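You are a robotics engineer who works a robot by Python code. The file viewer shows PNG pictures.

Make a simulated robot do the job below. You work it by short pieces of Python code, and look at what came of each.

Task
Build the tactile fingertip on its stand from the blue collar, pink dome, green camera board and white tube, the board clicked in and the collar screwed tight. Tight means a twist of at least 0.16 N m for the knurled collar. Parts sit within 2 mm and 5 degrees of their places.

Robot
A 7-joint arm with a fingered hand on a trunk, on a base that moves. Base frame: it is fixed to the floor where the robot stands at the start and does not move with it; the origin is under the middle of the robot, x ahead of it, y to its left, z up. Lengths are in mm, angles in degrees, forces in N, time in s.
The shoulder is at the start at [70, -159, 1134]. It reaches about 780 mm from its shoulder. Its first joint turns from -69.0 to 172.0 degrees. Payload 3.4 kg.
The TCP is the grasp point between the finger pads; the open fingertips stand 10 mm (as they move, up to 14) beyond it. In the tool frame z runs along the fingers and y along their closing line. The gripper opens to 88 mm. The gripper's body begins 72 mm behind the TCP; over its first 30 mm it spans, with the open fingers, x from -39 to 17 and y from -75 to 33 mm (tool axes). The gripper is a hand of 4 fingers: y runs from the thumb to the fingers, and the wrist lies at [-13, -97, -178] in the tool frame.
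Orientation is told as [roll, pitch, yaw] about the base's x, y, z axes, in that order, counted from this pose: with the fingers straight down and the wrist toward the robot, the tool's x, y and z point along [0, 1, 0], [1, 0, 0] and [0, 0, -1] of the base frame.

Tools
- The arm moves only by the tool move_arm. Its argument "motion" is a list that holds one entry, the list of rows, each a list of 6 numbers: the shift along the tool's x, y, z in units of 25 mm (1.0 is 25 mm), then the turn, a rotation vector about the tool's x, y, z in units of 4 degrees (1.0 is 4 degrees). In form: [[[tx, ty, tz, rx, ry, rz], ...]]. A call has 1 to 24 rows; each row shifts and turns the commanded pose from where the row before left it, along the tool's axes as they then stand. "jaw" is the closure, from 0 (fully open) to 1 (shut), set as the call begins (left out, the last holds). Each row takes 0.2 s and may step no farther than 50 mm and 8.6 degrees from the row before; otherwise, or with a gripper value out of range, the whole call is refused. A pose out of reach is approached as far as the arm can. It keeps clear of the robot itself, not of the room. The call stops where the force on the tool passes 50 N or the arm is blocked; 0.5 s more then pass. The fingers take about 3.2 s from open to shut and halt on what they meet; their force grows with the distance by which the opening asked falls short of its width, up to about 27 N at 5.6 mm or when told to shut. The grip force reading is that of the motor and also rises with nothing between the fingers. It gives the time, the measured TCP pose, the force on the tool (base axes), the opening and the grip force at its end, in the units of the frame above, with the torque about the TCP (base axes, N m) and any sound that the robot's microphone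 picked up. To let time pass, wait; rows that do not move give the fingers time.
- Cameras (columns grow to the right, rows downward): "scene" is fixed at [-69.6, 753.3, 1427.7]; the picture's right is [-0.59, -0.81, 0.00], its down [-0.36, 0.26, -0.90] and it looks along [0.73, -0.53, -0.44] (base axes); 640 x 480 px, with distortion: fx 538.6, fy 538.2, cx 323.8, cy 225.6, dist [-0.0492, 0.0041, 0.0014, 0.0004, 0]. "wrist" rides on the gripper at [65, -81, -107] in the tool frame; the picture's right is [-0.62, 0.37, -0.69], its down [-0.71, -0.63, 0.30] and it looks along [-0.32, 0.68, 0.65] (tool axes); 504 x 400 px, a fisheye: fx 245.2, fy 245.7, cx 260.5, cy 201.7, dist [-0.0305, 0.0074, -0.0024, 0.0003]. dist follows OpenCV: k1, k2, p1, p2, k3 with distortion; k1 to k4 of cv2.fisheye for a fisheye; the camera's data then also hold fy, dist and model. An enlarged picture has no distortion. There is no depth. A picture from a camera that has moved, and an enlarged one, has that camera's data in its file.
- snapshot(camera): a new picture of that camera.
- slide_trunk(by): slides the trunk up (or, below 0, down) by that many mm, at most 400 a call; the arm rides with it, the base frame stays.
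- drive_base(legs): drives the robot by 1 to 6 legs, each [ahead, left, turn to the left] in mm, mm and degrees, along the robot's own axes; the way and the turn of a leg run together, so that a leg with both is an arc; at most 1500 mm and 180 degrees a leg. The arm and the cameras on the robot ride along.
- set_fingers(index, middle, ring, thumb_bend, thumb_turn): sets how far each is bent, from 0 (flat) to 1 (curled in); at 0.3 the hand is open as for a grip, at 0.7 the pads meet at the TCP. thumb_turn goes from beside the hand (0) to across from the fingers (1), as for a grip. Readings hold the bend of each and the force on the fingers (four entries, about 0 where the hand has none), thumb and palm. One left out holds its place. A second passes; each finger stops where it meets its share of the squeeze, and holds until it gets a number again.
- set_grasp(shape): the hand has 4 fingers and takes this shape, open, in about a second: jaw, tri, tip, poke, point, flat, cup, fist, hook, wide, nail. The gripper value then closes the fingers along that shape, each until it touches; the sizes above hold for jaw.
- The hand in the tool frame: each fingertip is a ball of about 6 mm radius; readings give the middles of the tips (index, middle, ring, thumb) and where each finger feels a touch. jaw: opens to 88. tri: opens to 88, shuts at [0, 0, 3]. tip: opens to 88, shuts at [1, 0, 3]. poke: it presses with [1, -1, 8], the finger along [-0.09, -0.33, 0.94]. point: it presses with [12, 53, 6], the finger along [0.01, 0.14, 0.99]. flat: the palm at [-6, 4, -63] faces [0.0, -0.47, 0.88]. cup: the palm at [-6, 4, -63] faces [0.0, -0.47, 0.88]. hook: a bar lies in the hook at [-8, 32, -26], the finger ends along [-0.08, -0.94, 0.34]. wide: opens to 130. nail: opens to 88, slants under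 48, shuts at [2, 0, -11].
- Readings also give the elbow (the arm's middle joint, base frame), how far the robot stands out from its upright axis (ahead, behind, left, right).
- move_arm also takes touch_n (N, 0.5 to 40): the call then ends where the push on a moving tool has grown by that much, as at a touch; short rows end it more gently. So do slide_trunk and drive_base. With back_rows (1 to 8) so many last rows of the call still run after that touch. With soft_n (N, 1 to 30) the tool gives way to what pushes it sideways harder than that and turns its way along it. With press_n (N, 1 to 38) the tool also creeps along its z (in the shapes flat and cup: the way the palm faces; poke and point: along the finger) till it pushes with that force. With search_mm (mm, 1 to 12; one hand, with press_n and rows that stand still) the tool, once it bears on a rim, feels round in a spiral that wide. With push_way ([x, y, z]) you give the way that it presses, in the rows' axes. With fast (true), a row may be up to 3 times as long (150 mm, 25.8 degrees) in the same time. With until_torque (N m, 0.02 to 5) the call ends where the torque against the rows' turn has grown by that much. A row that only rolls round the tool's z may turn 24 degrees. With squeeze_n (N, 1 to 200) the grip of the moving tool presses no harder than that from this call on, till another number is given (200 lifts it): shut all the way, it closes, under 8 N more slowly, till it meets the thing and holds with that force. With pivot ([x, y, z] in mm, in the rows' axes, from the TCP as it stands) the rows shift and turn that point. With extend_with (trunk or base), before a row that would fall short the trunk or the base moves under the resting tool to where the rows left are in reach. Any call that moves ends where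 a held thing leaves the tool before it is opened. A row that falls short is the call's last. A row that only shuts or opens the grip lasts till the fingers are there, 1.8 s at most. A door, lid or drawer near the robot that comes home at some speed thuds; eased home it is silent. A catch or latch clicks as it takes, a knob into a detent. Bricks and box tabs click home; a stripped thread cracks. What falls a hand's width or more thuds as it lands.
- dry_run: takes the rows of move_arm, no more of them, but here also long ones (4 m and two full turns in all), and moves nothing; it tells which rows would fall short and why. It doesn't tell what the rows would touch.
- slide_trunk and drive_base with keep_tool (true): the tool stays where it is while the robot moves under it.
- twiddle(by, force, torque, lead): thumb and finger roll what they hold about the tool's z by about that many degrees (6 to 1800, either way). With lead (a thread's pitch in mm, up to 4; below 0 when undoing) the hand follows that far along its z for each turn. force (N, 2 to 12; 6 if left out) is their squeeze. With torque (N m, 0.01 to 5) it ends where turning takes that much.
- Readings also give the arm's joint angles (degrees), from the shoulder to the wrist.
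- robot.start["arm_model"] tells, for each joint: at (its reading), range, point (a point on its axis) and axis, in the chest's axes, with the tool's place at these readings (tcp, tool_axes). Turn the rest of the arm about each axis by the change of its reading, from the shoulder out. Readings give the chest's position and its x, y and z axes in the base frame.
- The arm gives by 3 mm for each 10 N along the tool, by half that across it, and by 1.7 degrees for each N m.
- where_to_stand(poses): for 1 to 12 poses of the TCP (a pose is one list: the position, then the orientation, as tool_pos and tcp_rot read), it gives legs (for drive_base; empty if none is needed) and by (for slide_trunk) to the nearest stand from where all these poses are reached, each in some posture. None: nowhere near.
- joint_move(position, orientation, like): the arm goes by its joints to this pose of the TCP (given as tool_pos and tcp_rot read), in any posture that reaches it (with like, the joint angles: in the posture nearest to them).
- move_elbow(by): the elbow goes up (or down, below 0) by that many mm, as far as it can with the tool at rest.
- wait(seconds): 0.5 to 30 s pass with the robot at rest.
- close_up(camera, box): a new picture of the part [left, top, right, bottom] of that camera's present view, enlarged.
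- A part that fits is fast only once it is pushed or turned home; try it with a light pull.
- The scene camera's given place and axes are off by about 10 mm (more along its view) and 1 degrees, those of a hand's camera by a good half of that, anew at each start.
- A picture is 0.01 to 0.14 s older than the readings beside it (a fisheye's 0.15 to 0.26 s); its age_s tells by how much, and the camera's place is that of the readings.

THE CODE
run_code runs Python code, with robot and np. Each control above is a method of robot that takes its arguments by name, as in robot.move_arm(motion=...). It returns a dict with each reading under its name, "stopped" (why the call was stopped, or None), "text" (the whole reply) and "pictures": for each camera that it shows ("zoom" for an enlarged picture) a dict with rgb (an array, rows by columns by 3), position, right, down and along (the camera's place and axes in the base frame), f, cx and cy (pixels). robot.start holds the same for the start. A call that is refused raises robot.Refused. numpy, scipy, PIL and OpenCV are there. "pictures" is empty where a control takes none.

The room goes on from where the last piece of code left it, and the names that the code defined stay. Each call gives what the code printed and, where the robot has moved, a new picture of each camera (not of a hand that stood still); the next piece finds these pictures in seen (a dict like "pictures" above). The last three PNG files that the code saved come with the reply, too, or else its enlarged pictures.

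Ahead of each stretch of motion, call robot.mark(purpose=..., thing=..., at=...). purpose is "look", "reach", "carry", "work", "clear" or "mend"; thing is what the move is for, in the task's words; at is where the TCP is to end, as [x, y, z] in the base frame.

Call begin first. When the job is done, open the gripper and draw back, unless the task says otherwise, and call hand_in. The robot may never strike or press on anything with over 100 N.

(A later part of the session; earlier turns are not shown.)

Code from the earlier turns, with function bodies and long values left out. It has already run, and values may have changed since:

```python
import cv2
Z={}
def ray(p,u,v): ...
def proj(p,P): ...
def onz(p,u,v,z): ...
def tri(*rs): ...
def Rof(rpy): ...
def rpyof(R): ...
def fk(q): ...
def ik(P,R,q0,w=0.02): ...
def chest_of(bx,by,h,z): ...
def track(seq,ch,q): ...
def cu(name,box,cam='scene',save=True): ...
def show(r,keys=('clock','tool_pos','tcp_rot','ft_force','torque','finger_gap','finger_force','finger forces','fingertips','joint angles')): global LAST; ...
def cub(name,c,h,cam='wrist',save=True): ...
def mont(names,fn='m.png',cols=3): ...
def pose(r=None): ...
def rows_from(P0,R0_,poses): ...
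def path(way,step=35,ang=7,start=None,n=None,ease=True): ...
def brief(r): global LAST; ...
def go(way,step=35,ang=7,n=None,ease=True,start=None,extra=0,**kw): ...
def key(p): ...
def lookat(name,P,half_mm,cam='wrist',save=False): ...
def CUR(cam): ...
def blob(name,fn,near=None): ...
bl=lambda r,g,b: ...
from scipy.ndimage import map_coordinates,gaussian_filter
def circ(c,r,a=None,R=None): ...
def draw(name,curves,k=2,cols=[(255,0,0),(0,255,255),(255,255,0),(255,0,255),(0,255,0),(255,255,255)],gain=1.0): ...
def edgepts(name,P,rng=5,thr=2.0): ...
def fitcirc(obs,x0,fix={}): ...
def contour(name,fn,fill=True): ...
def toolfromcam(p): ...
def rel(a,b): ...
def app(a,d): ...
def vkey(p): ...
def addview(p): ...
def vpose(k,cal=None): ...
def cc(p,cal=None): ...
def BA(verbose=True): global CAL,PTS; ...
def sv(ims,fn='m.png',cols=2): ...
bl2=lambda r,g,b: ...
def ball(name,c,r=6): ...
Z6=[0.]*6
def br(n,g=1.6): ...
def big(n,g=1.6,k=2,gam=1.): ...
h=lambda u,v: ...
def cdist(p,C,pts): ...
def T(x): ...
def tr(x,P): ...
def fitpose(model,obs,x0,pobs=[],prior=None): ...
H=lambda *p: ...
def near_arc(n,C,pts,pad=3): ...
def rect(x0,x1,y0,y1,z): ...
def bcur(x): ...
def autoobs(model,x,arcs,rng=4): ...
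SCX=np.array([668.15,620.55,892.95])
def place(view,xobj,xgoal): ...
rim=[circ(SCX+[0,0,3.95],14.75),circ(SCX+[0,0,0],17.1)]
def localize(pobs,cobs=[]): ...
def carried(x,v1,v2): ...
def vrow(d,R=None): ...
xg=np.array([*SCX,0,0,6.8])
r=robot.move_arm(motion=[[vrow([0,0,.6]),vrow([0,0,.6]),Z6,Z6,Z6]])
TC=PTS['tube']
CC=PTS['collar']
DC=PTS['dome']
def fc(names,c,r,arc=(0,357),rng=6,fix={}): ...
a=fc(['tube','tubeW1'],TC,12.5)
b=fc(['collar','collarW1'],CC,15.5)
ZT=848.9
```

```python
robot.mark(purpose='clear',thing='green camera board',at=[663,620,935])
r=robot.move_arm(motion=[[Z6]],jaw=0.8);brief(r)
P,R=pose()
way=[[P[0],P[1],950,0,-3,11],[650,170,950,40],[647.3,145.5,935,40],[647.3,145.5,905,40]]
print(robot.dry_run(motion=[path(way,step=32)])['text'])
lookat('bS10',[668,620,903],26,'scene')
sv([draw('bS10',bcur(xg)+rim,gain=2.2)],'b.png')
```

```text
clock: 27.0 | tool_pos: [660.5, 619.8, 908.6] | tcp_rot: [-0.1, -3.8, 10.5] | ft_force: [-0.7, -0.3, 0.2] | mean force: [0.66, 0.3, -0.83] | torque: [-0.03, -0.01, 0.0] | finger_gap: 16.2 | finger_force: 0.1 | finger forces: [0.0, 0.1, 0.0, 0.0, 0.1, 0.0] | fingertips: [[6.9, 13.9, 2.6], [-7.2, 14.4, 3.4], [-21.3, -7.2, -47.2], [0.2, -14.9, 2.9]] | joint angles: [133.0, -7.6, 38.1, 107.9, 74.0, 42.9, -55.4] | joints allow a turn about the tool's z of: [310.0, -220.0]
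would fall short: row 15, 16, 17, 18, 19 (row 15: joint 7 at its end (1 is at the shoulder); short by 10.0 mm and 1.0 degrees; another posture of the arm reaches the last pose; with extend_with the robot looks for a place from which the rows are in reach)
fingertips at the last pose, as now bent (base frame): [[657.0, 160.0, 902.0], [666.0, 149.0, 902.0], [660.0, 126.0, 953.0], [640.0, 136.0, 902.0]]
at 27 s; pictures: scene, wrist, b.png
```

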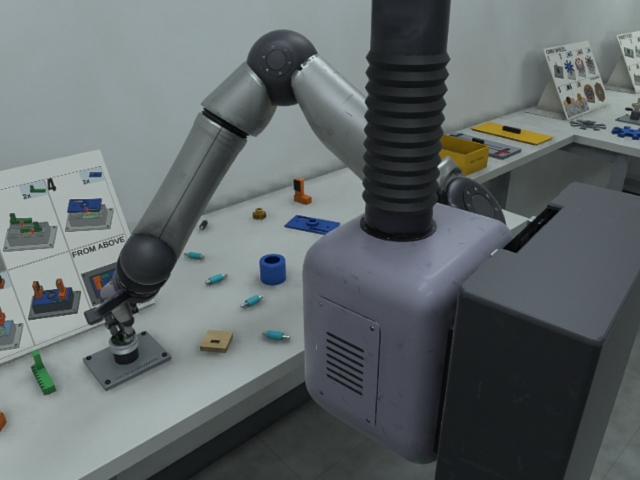

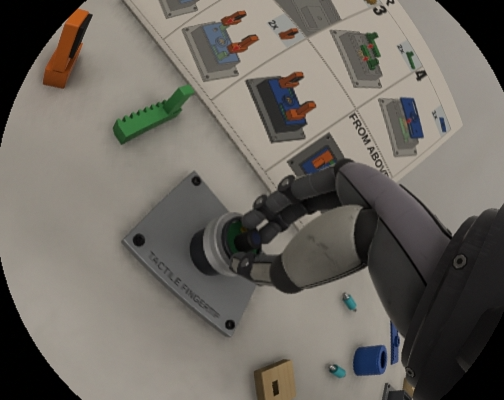

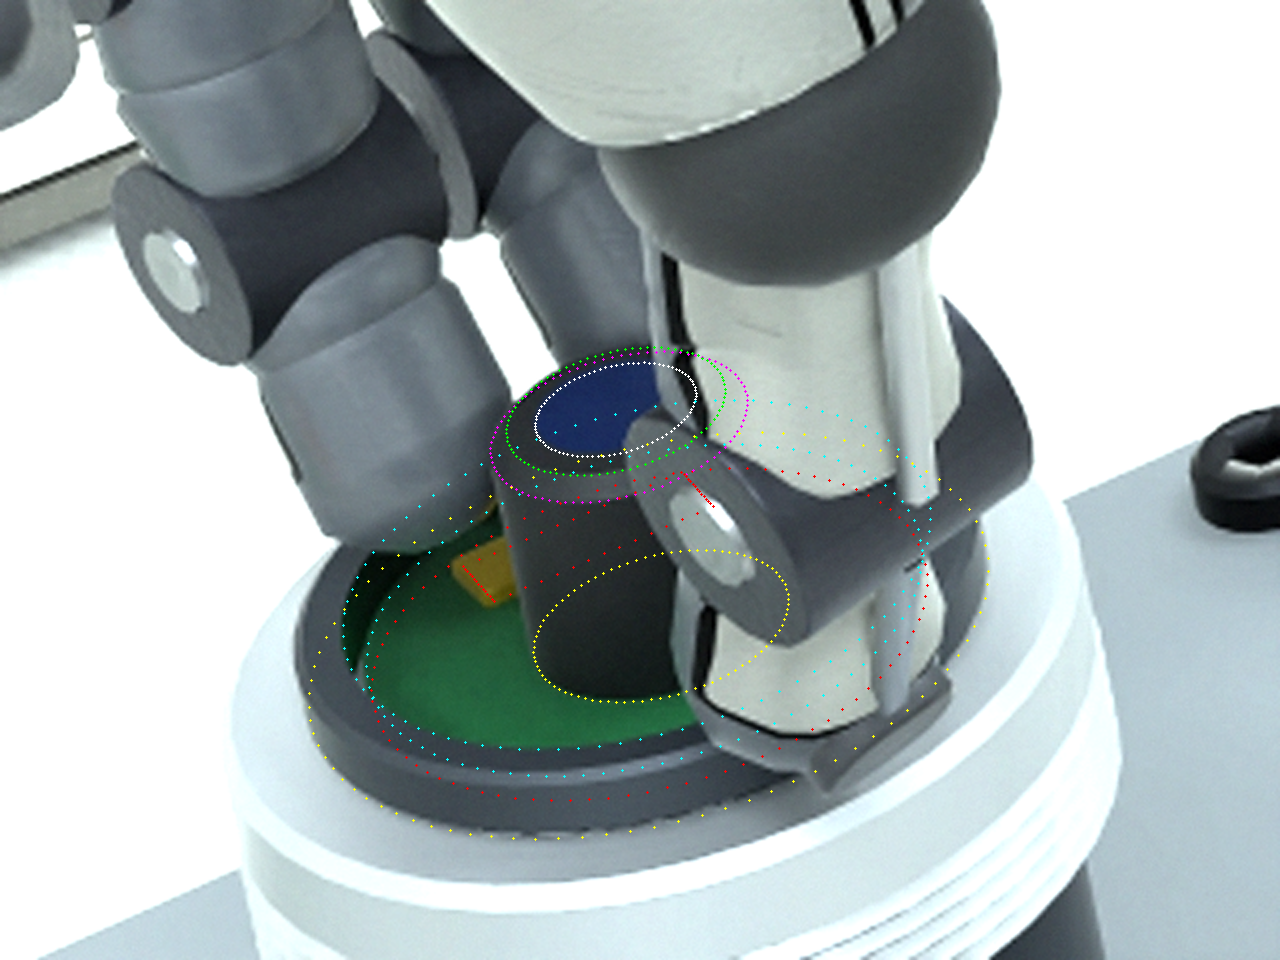

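```python
for y in [25,10,0,-15]:
    way=[[P[0],P[1],950,0,-3,11],[650,170,950,y],[647.3,145.5,935,y],[647.3,145.5,868,y]]
    print(y,robot.dry_run(motion=[path(way,step=32)])['text'].split('\n')[0])
    way+=[[647,150,960,y],[668,620,960,60],[668,620,915,60]]
    print(y,'back',robot.dry_run(motion=[path(way,n=24)])['text'].split('\n')[0])
for ym,ye in [(60,40),(45,40),(35,30)]:
    way=[[P[0],P[1],950,0,-3,11],[660,540,960,ym],[650,170,950,ye],[647.3,145.5,935,ye],[647.3,145.5,868,ye]]
    print(ym,ye,robot.dry_run(motion=[path(way,n=24)])['text'].split('\n')[0])
```

```text
25 every row is in reach
25 back every row is in reach
10 every row is in reach
10 back every row is in reach
0 every row is in reach
0 back every row is in reach
-15 every row is in reach
-15 back every row is in reach
60 40 every row is in reach
45 40 every row is in reach
35 30 would fall short: row 19, 20, 21 (row 19: joint 7 at its end (1 is at the shoulder); short by 29.0 mm and 0.0 degrees; another posture of the arm reaches the last pose; with extend_with the robot looks for a place from which the rows are in reach)
at 27 s; pictures: scene, wrist
```

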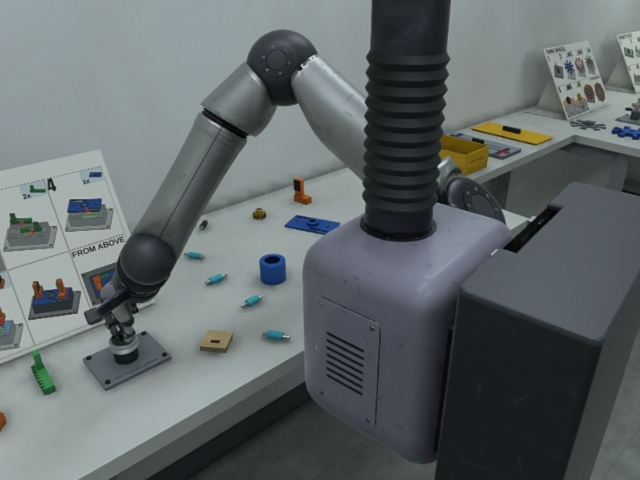

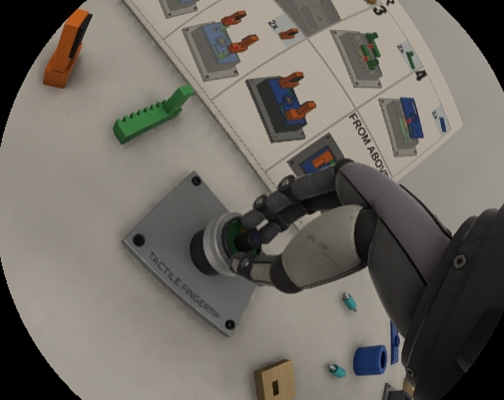

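```python
robot.mark(purpose='reach',thing='white tube',at=[647,145,869])
P,R=pose();P=np.array([662.5,619.9,908.3])
r=go([[P[0],P[1],955,0,-3,10.5],[648,170,950,10],[646.3,145.4,935,10],[646.3,145.4,903,10]],step=33,start=(P,R),jaw=0.33)
lookat('tubeW2',[647.3,145.5,865],36);lookat('rackW2',[720,70,865],90)
TM={'hole':([0,0,26],12.85),'top':([0,0,25.7],20.8),'bot':([0,0,.3],20.8),'hb':([0,0,22],12.85)}
def cur(M,x): return [tr(x,circ(*M[c])) for c in M]
xt=np.array([647.3,145.5,849,0,0,0.])
sv([draw('tubeW2',cur(TM,xt),gain=1.4)],'a.png');sv([big('rackW2')],'b.png')
```

```text
clock: 32.3 | tool_pos: [647.5, 146.9, 906.1] | tcp_rot: [-0.1, 0.1, 10.2] | ft_force: [-0.4, -0.7, -0.3] | torque: [0.03, -0.01, -0.01] | finger_gap: 59.6 | finger_force: 0.0 | finger forces: [0.0, 0.0, 0.1, 0.0, 0.1, 0.0] | fingertips: [[6.6, 35.1, 3.9], [-6.4, 35.3, 2.9], [-20.8, -5.9, -46.5], [0.2, -36.9, 2.4]] | joint angles: [150.8, 18.7, -48.1, 129.0, -71.9, 35.8, 35.1] | joints allow a turn about the tool's z of: [250.0, -300.0]
at 32 s; pictures: scene, wrist, a.png, b.png
```

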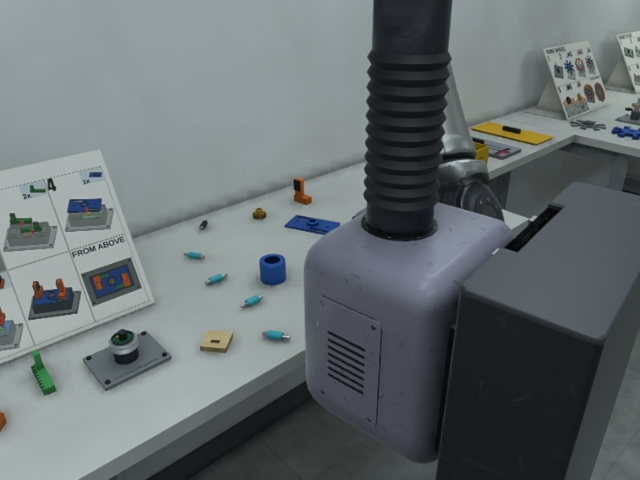

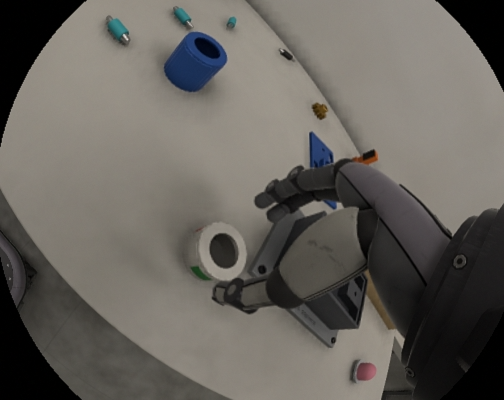

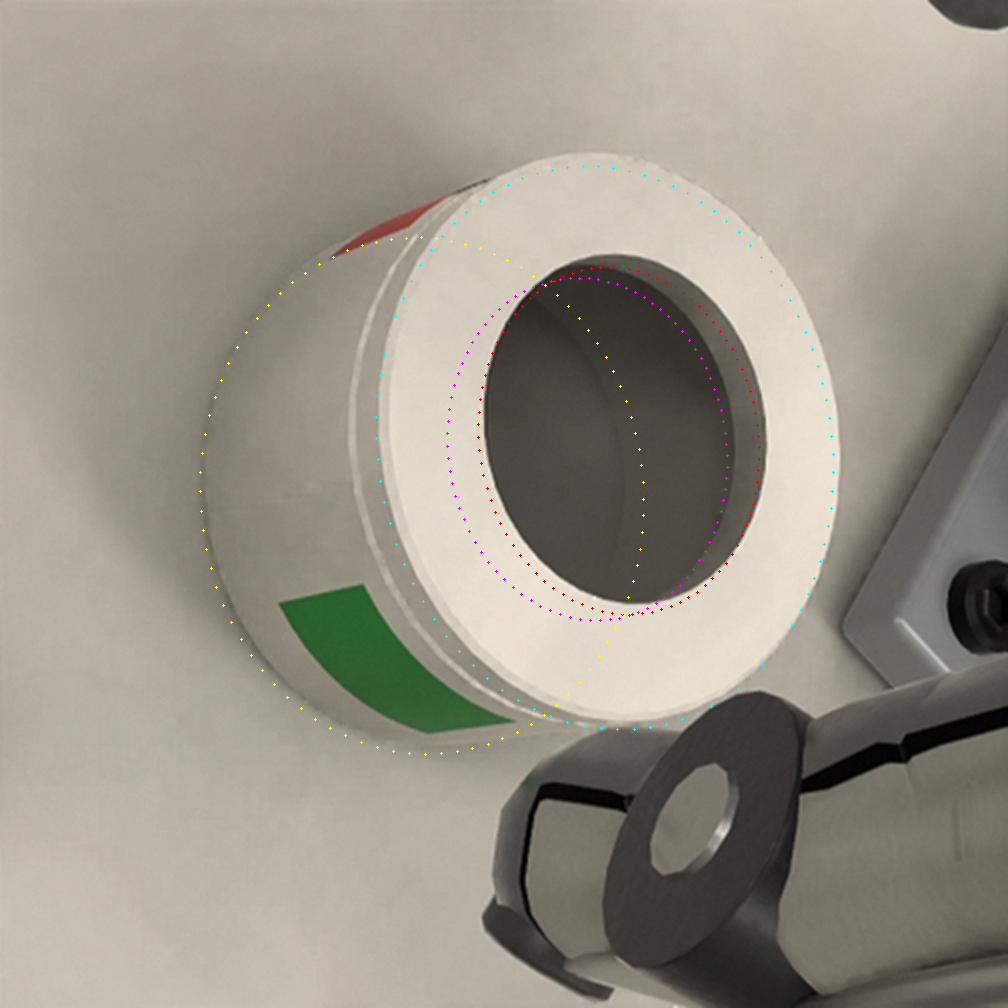

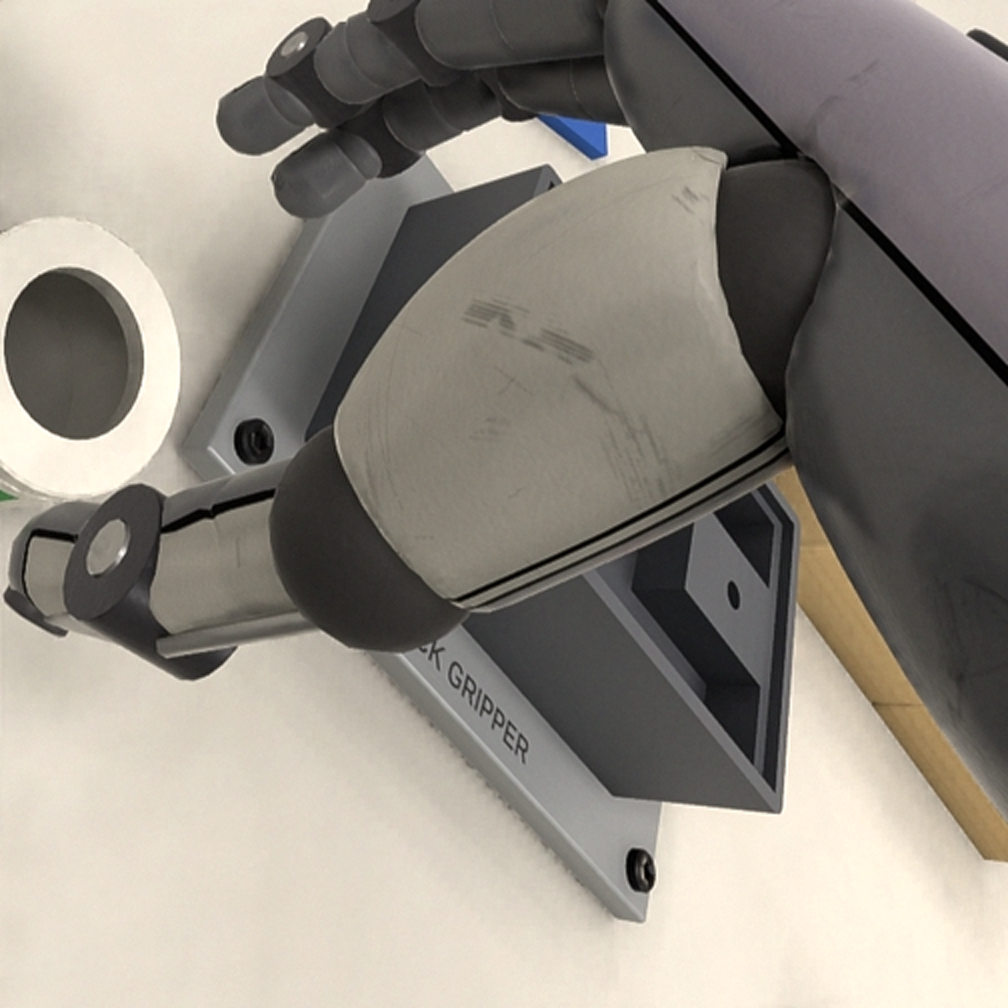

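```python
lookat('bS11',[668,620,900],26,'scene');lookat('domeW2',[701,-158,862],45);lookat('collarW2',[747.5,303,875],45)
po=[('rackW2',PTS['r2'],h(262,441)),('rackW2',PTS['r3'],h(647,872)),('rackW2',PTS['h2'],h(734,596))]
localize(po)
ob=autoobs(TM,xt,[('tubeW2','hole',0,357),('tubeW2','hb',-90,10)],8)
xt=fitpose(TM,ob,xt,prior=np.array([3,3,.1,.01,.01,.01]))
st=vpose('tubeW2');yv=st[1][:,1]
g=xt[:3]-1.2*yv
r=go([[g[0],g[1],890,10],[g[0],g[1],867.5,10]],start=st,step=14,jaw=0.4)
r=robot.move_arm(motion=[[Z6]*3],jaw=1,squeeze_n=9);brief(r)
lookat('tubeW3',[647.3,145.5,865],40)
sv([draw('tubeW3',cur(TM,xt),gain=1.4)],'a.png');sv([draw('bS11',bcur(xg)+rim,gain=1.8)],'b.png')
```

```text
loc [-0.9   0.19 -1.05  0.01  0.01 -0.01] [647.09 146.41 904.63] [-0.12  0.17 10.18] [-0.4   0.04  0.06  0.08 -0.2   0.12] 0.11326139227633598
fit [646.36 146.54 849.6   -0.    -0.     0.  ] sd [0.11 0.06 0.16 0.01 0.01 0.01] res 0.15 11.8 154
clock: 33.6 | tool_pos: [646.3, 146.7, 867.4] | tcp_rot: [-0.1, 0.2, 10.2] | ft_force: [-0.3, -0.5, 0.5] | torque: [-0.01, -0.03, 0.01] | finger_gap: 53.8 | finger_force: 0.0 | finger forces: [0.0, 0.0, 0.0, 0.0, 0.0, 0.0] | fingertips: [[7.1, 31.6, 4.2], [-6.5, 32.2, 3.2], [-21.2, -5.8, -46.5], [-0.2, -32.5, 3.1]] | joint angles: [143.5, 23.1, -45.1, 127.3, -63.1, 39.0, 26.2] | joints allow a turn about the tool's z of: [100.0, -310.0]
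clock: 35.4 | tool_pos: [646.5, 146.6, 867.4] | tcp_rot: [-0.1, 0.1, 10.2] | ft_force: [-0.2, -0.7, 0.1] | mean force: [-0.2, 0.1, 0.08] | torque: [0.01, 0.0, -0.03] | finger_gap: 34.6 | finger_force: 8.7 | finger forces: [3.9, 4.4, 0.0, 0.0, 8.2, 0.0] | fingertips: [[8.0, 22.7, 2.7], [-7.4, 23.3, 3.8], [-20.8, -5.8, -51.9], [0.0, -24.9, 1.8]] | touch: [[6.7, 19.3, 3.4], [-5.9, 19.0, 2.9], -, [0.7, -20.9, 2.8]] | joint angles: [143.5, 23.1, -45.0, 127.3, -63.1, 39.0, 26.2] | joints allow a turn about the tool's z of: [100.0, -310.0]
at 35 s; pictures: scene, wrist, a.png, b.png
```

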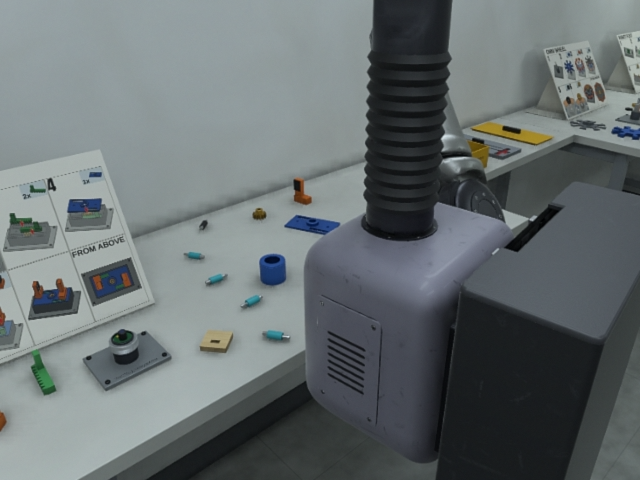

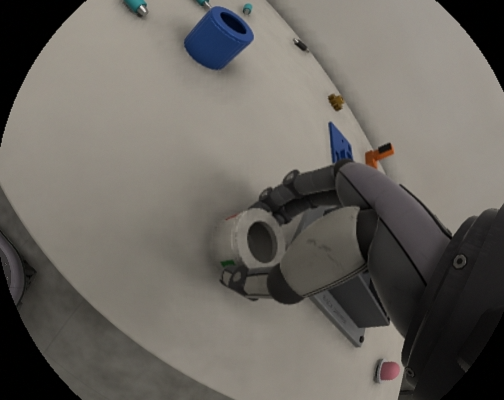

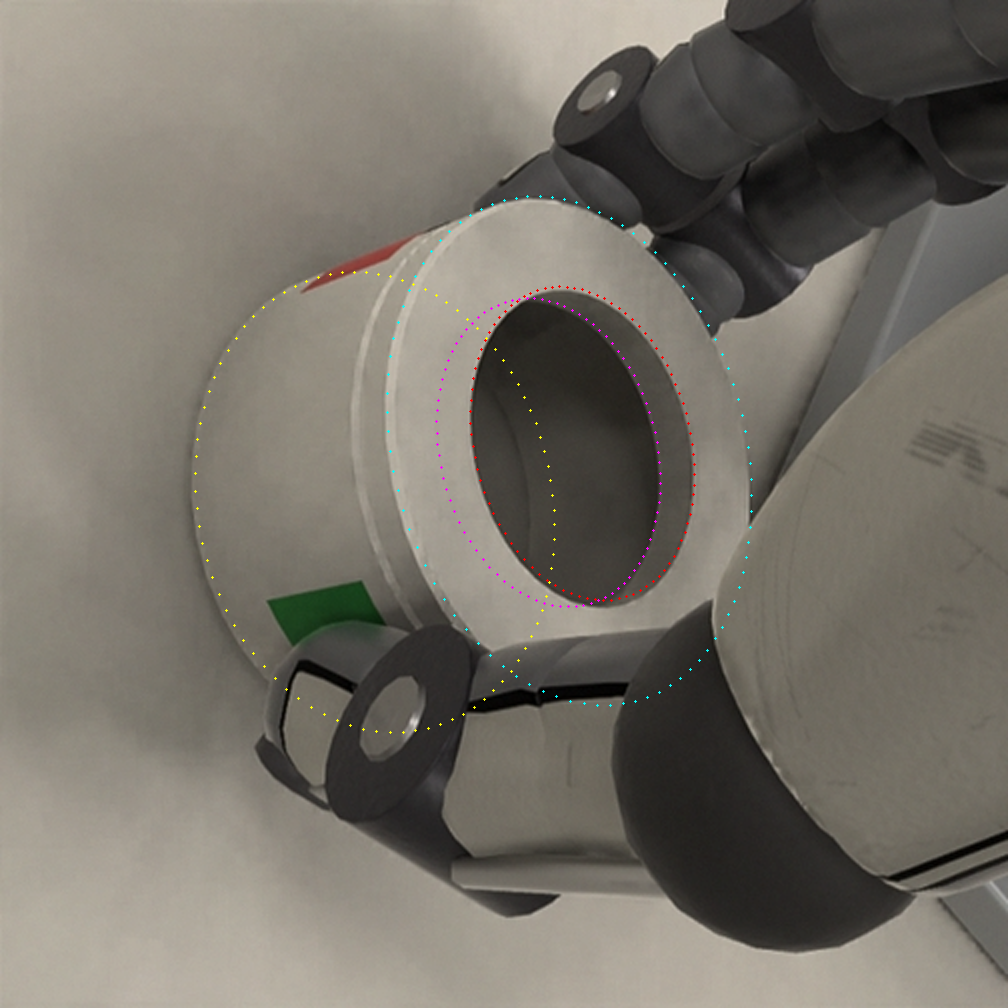

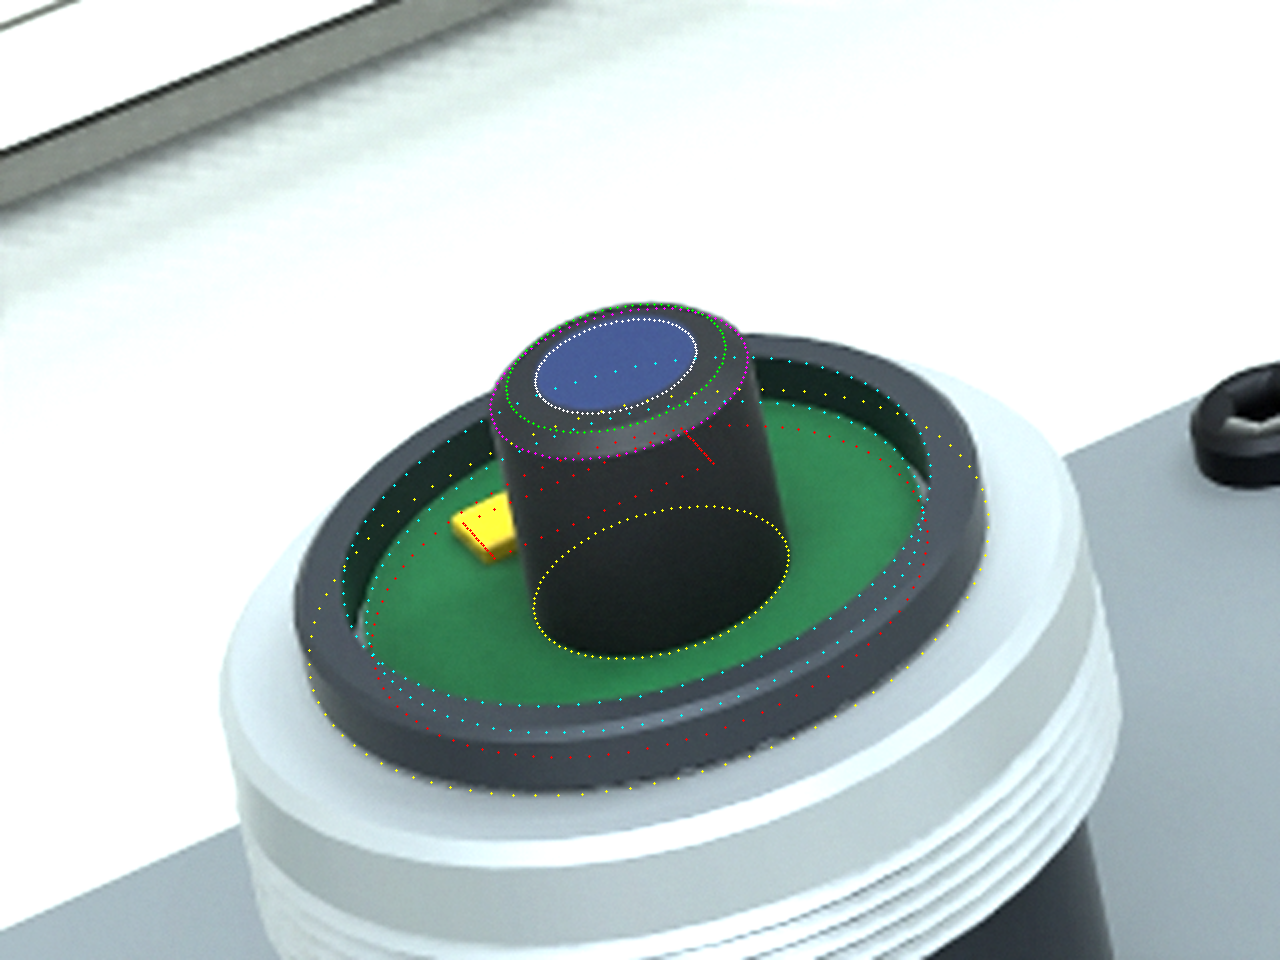

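```python
robot.mark(purpose='carry',thing='white tube',at=[668,620,911])
P,R=vpose('tubeW3')
way=[[P[0],P[1],935,10.2],[667,600,955,68],[668.0,620.2,950,70],[668.0,620.2,921,70]]
rows=path(way,step=33,start=(P,R));t=robot.dry_run(motion=[rows])['text'];print(len(rows),t)
assert t.startswith('every')
r=robot.move_arm(motion=[rows]);brief(r)
cub('standW12',(205,255),90,save=False);lookat('tW12',[668,620,908],42);lookat('tS12',[668,620,908],42,'scene')
xt=carried(xt,'tubeW3','tW12');print(xt)
sv([draw('tW12',cur(TM,xt)+rim,gain=1.5)],'a.png');sv([draw('tS12',cur(TM,xt)+rim,gain=1.3)],'b.png');sv([big('standW12')],'c.png')
```

```text
20 every row is in reach
fingertips at the last pose, as now bent (base frame): [[670.0, 642.0, 919.0], [684.0, 638.0, 919.0], [687.0, 605.0, 974.0], [660.0, 595.0, 920.0]]
clock: 40.6 | tool_pos: [670.8, 618.8, 922.6] | tcp_rot: [-0.2, -0.1, 69.7] | ft_force: [-0.3, -0.7, -0.4] | torque: [-0.01, 0.0, 0.02] | finger_gap: 35.0 | finger_force: 9.0 | finger forces: [3.9, 4.4, 0.0, 0.0, 8.2, 0.1] | fingertips: [[8.0, 22.7, 2.7], [-7.4, 23.3, 3.8], [-21.0, -3.8, -54.5], [0.0, -24.9, 1.8]] | touch: [[5.8, 19.5, 3.2], [-4.9, 19.5, 3.4], -, [0.9, -20.9, 1.2]] | joint angles: [139.4, -11.1, 16.2, 102.5, -103.1, 18.6, 73.3] | joints allow a turn about the tool's z of: [10.0, -120.0]
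[671.65 618.18 905.07  -0.1   -0.24  59.47]
at 41 s; pictures: scene, wrist, a.png, b.png, c.png
```

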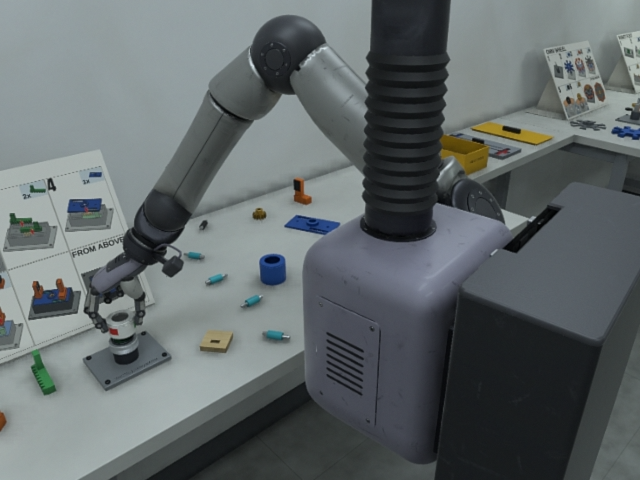

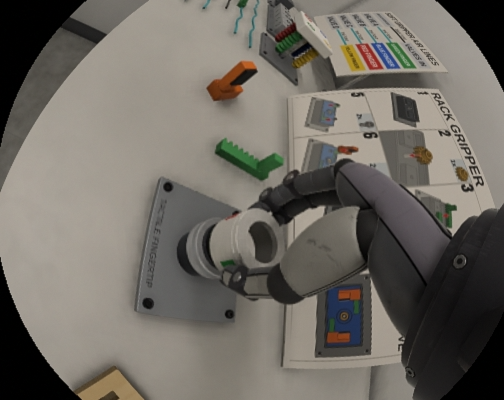

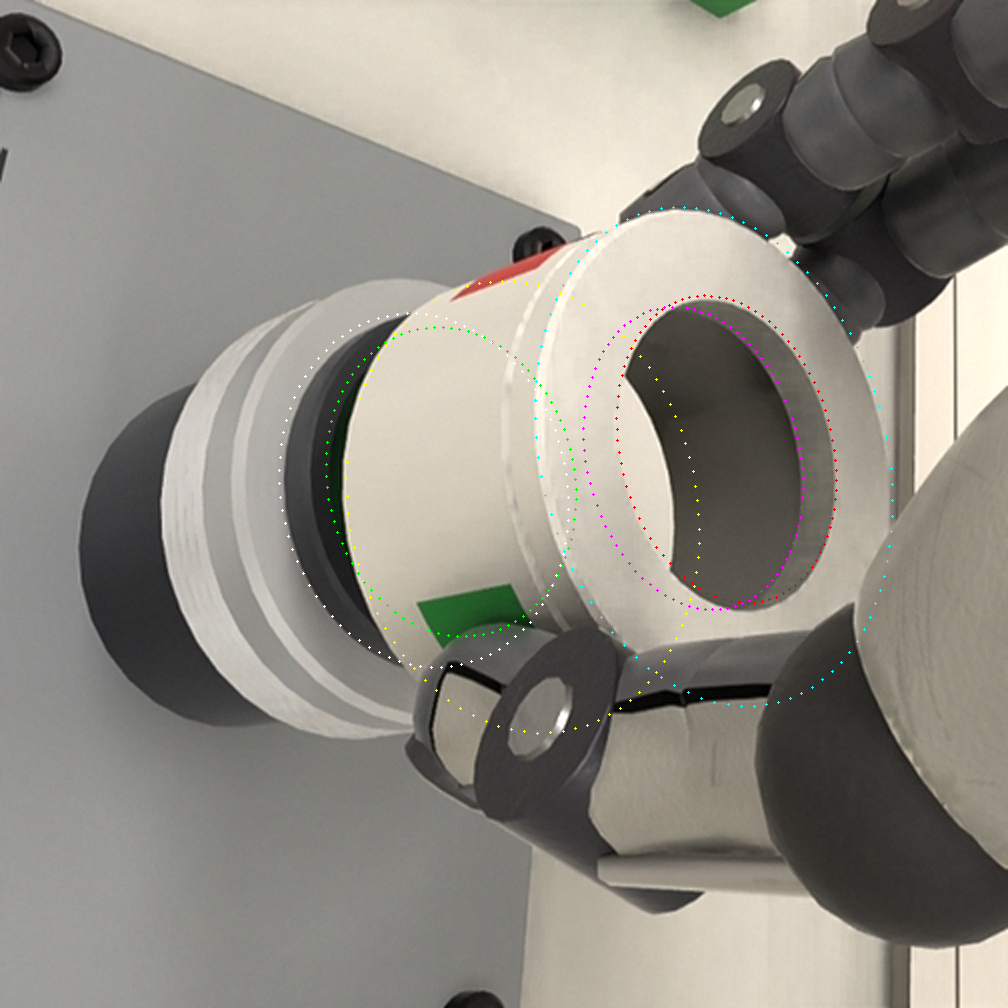

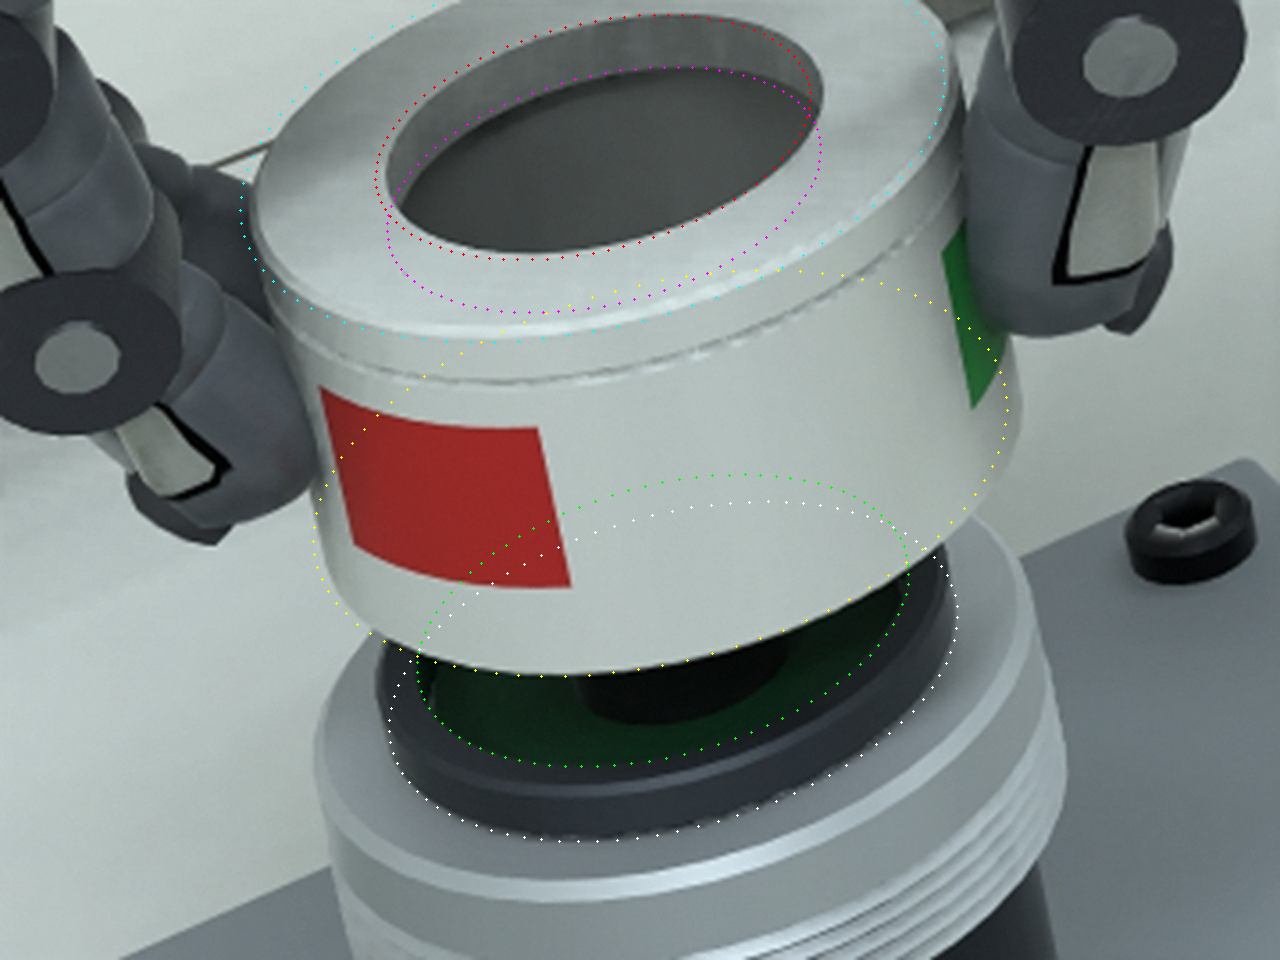

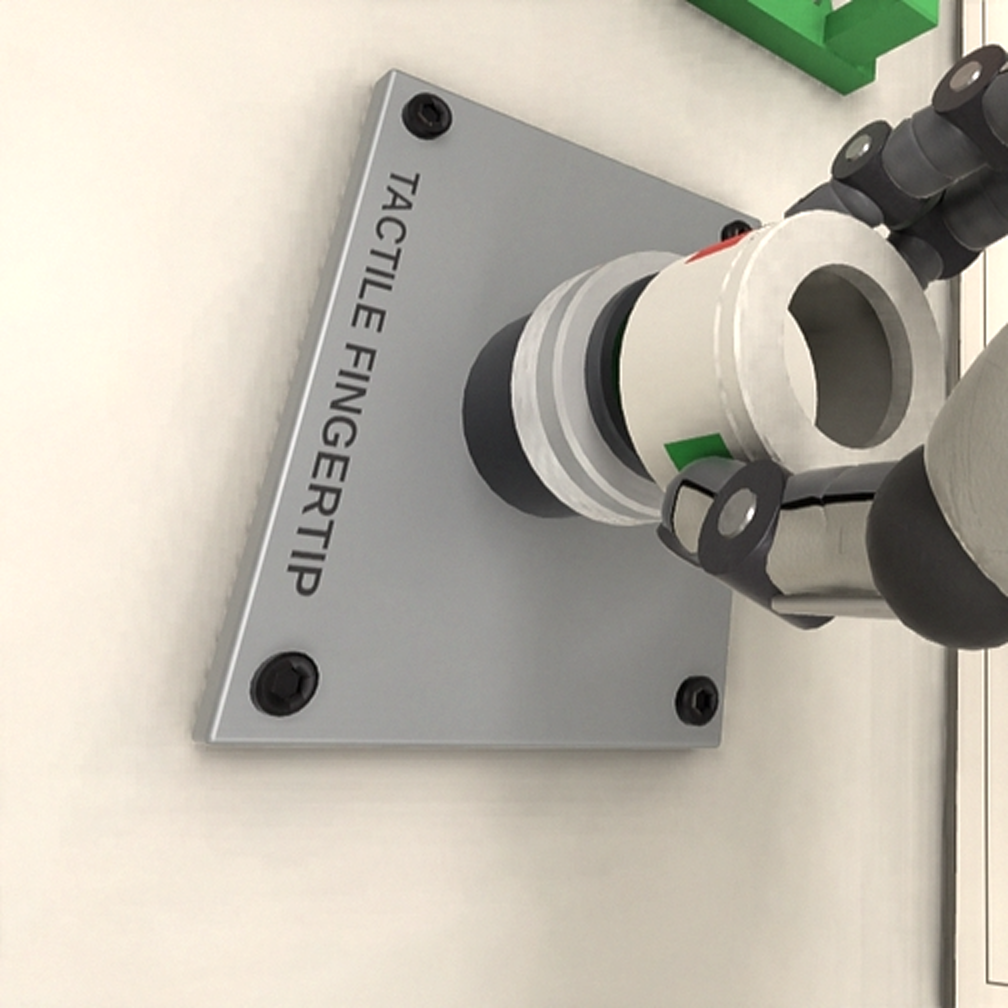

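```python
po=[('standW12',PTS['sD'],h(429,112)),('standW12',PTS['sC'],h(289,684)),('standW12',PTS['sB'],h(703,701))]
localize(po)
TM={'hole':([0,0,26],12.8),'top':([0,0,25.5],20.8),'bot':([0,0,.4],20.8),'hb':([0,0,22],12.8)}
xt=np.array([671.65,617.6,905.07,0,0,0])
arcsT=lambda w,s:[(w,'hole',0,357),(w,'hb',-20,70),(w,'bot',150,230),(s,'hole',0,357),(s,'hb',-50,40),(s,'bot',125,215)]
pr=np.array([5,5,5,5,5,.01])
for rng in (7,3): xt=fitpose(TM,autoobs(TM,xt,arcsT('tW12','tS12'),rng),xt,prior=pr)
st,g=place('tW12',xt,[*SCX[:2],899,0,0,0]);print(g)
r=go([g],start=st,n=3)
cub('standW13',(205,255),90,save=False);lookat('tW13',[668,620,908],42);lookat('tS13',[668,620,908],42,'scene')
xg2=np.array([*SCX[:2],899,0,0,0])
def locstand(name,names=('sB','sC','sD')):
    # dark screw heads: centroid of the head's outline, against the same outline predicted
    for it in range(2):
        po=[]
        for s in names:
            p=cc(name);c=PTS[s];uv=proj(p,np.r_[circ(c-[0,0,.3],4.2),circ(c-[0,0,2.8],4.25)])
            hull=cv2.convexHull(uv.astype(np.float32));M=cv2.moments(hull);pc=np.array([M['m10'],M['m01']])/M['m00']
            g=Z[name]['rgb'].astype(float).mean(2);m=(gaussian_filter(g,.6)<48).astype(np.uint8)
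            cs,_=cv2.findContours(m,cv2.RETR_EXTERNAL,cv2.CHAIN_APPROX_NONE);best=None
            for k in cs:
                N=cv2.moments(cv2.convexHull(k))
                if .7*M['m00']<N['m00']<1.3*M['m00']:
                    q=np.array([N['m10'],N['m01']])/N['m00']
                    if np.linalg.norm(q-pc)<15: best=q
            if best is not None: po.append((name,c,proj(p,c)[0]+best-pc))
        localize(po)
    return po
print([(a[2]+.5)*2-.5 for a in locstand('standW12')])
locstand('standW13')
sv([draw('tW13',cur(TM,xg2)+rim,gain=1.5)],'a.png');sv([draw('tS13',cur(TM,xg2)+rim,gain=1.3)],'b.png')
xt2=carried(xt,'tW12','tW13');print(xt2)
for rng in (5,3): xt2=fitpose(TM,autoobs(TM,xt2,arcsT('tW13','tS13'),rng),xt2,prior=pr)
```

```text
loc [-0.49  0.13  0.04  0.01  0.01 -0.01] [670.47 618.44 922.8 ] [-0.2  -0.08 69.7 ] [ 0.96 -0.29 -0.44  0.25 -0.34 -0.22] 0.2366281671755246
fit [670.43 617.68 905.55   0.34   0.6   -0.  ] sd [0.05 0.05 0.03 0.11 0.07 0.01] res 0.32 7.6 354
fit [670.42 617.67 905.57   0.32   0.59  -0.  ] sd [0.05 0.05 0.03 0.1  0.07 0.01] res 0.27 2.5 365
[668.02 621.42 916.23  -0.86   0.02  69.7 ]
clock: 41.5 | tool_pos: [666.8, 621.6, 916.9] | tcp_rot: [-0.6, -0.3, 69.6] | ft_force: [-0.8, 0.1, 1.0] | torque: [0.02, 0.0, 0.01] | finger_gap: 35.0 | finger_force: 9.3 | finger forces: [4.0, 4.4, 0.0, 0.0, 8.2, 0.0] | fingertips: [[8.0, 22.7, 2.7], [-7.4, 23.3, 3.8], [-21.0, -3.8, -54.5], [0.0, -24.9, 1.8]] | touch: [[6.2, 18.8, 3.3], [-6.0, 19.1, 3.2], -, [1.0, -21.1, 2.1]] | joint angles: [137.9, -9.4, 18.4, 103.1, -100.2, 15.2, 68.5] | joints allow a turn about the tool's z of: [0.0, -120.0]
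loc [-0.67  0.05  0.4   0.    0.01 -0.  ] [670.29 618.36 923.16] [-0.21 -0.07 69.71] [ 0.12 -0.1  -0.26  0.33  0.15 -0.61] 0.1341464747821135
loc [-0.67  0.05  0.4   0.    0.01 -0.  ] [670.29 618.36 923.16] [-0.21 -0.07 69.71] [ 0.12 -0.1  -0.26  0.33  0.15 -0.61] 0.13456053570119764
[array([701.66, 700.43]), array([289.17, 683.33]), array([430.87, 113.39])]
loc [ 0.13 -1.41  0.28 -0.    0.    0.  ] [667.19 620.24 915.95] [-0.68 -0.35 69.63] [ 0.01  0.02  0.05  0.47  0.03 -0.27] 0.06812333018447775
loc [ 0.13 -1.42  0.29 -0.    0.    0.  ] [667.2  620.24 915.96] [-0.68 -0.35 69.64] [ 0.01  0.02  0.05  0.47  0.03 -0.27] 0.06865941137834003
[667.49 619.57 898.37   0.42   0.05  -0.08]
fit [668.05 620.37 897.69   1.16   0.19  -0.08] sd [0.08 0.06 0.05 0.14 0.09 0.01] res 0.6 7.2 301
fit [668.17 620.32 897.61   0.91   0.05  -0.08] sd [0.07 0.05 0.04 0.13 0.08 0.01] res 0.57 2.9 335
at 42 s; pictures: scene, wrist, a.png, b.png
```

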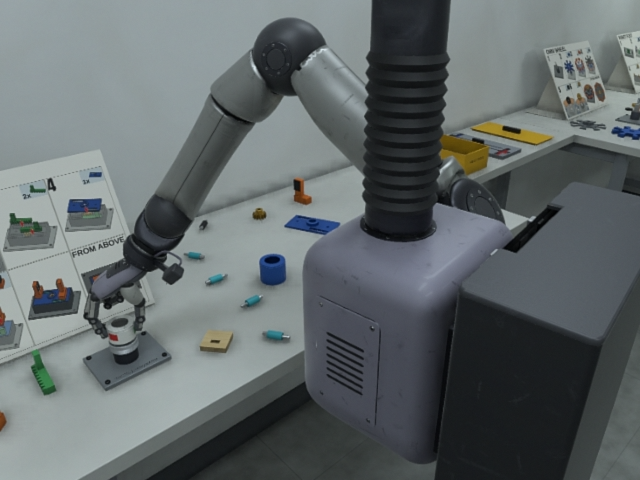

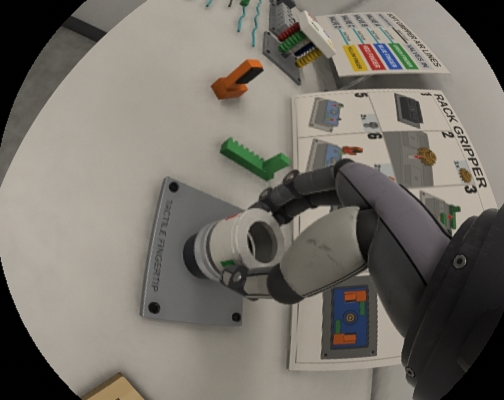

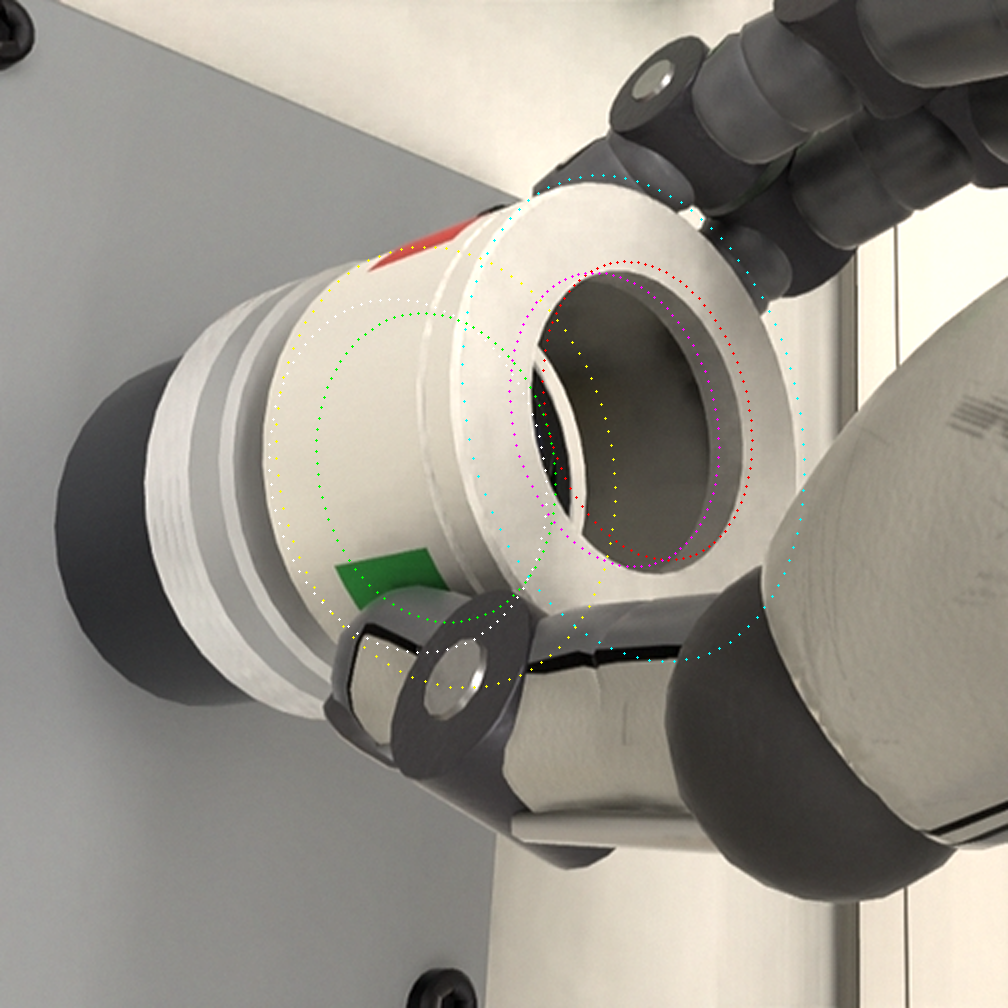

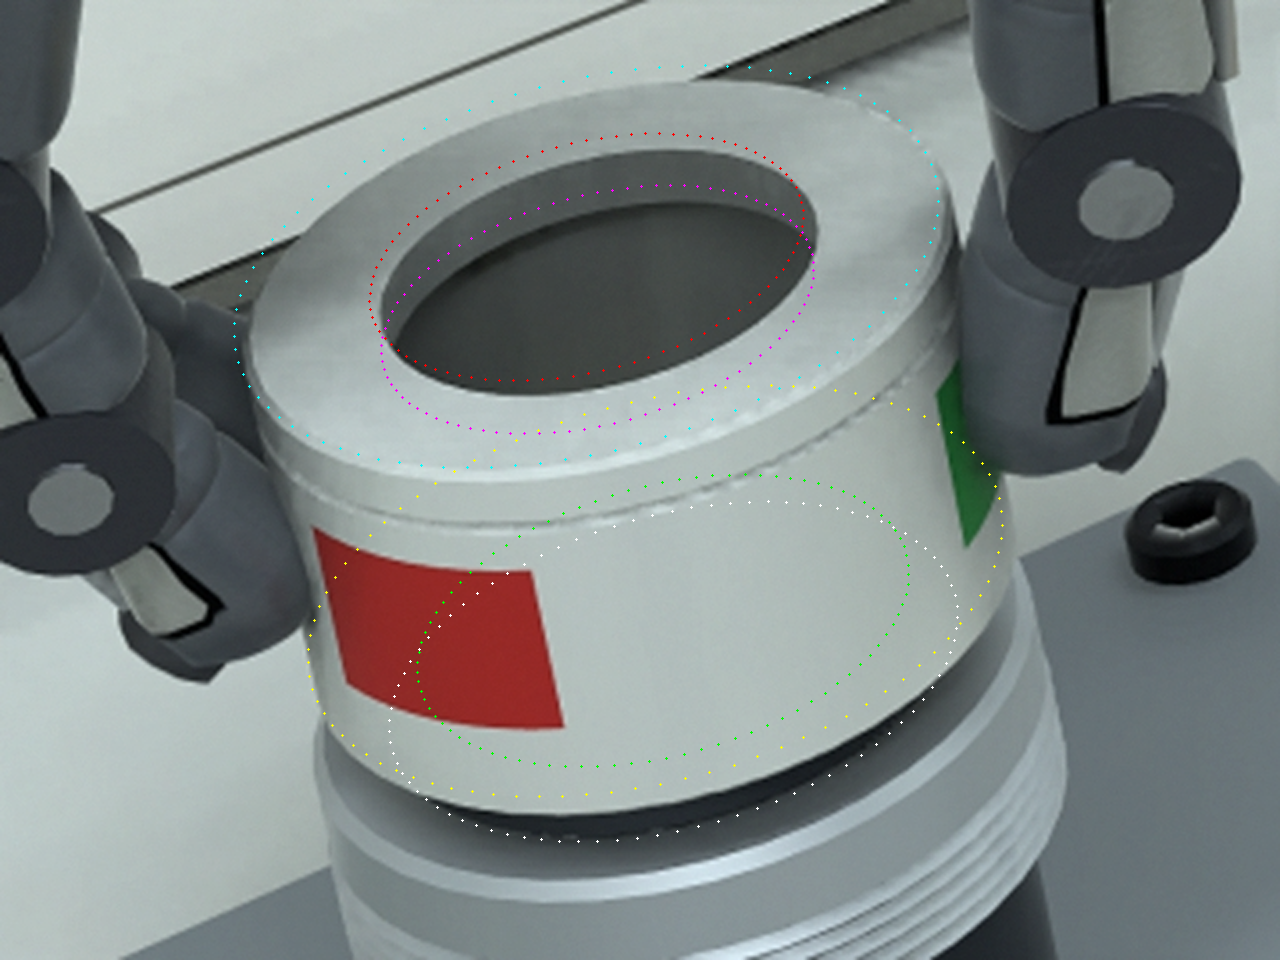

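```python
r=robot.move_arm(motion=[[vrow([0.1,.35,-.7])]+[vrow([0,0,-1.1])]*5],touch_n=3);brief(r)
lookat('tW14',[668,620,908],42);lookat('tS14',[668,620,908],42,'scene')
xg2=np.array([*SCX,0,0,0])
sv([draw('tW14',cur(TM,xg2),gain=1.5)],'a.png');sv([draw('tS14',cur(TM,xg2),gain=1.3)],'b.png')
```

```text
clock: 43.0 | tool_pos: [666.6, 621.5, 912.4] | tcp_rot: [-0.8, -0.4, 69.6] | ft_force: [1.0, -0.5, 1.6] | torque: [-0.05, 0.01, 0.02] | finger_gap: 35.0 | finger_force: 9.1 | finger forces: [3.8, 4.6, 0.0, 0.0, 8.6, 0.1] | fingertips: [[8.0, 22.7, 2.7], [-7.4, 23.3, 3.8], [-21.0, -3.8, -54.5], [0.0, -24.9, 1.8]] | touch: [[6.3, 19.5, 2.2], [-6.0, 19.8, 2.7], -, [1.0, -21.8, 2.5]] | joint angles: [136.7, -8.8, 19.0, 102.7, -99.2, 14.0, 66.6] | joints allow a turn about the tool's z of: [0.0, -120.0]
at 43 s; pictures: scene, wrist, a.png, b.png
```

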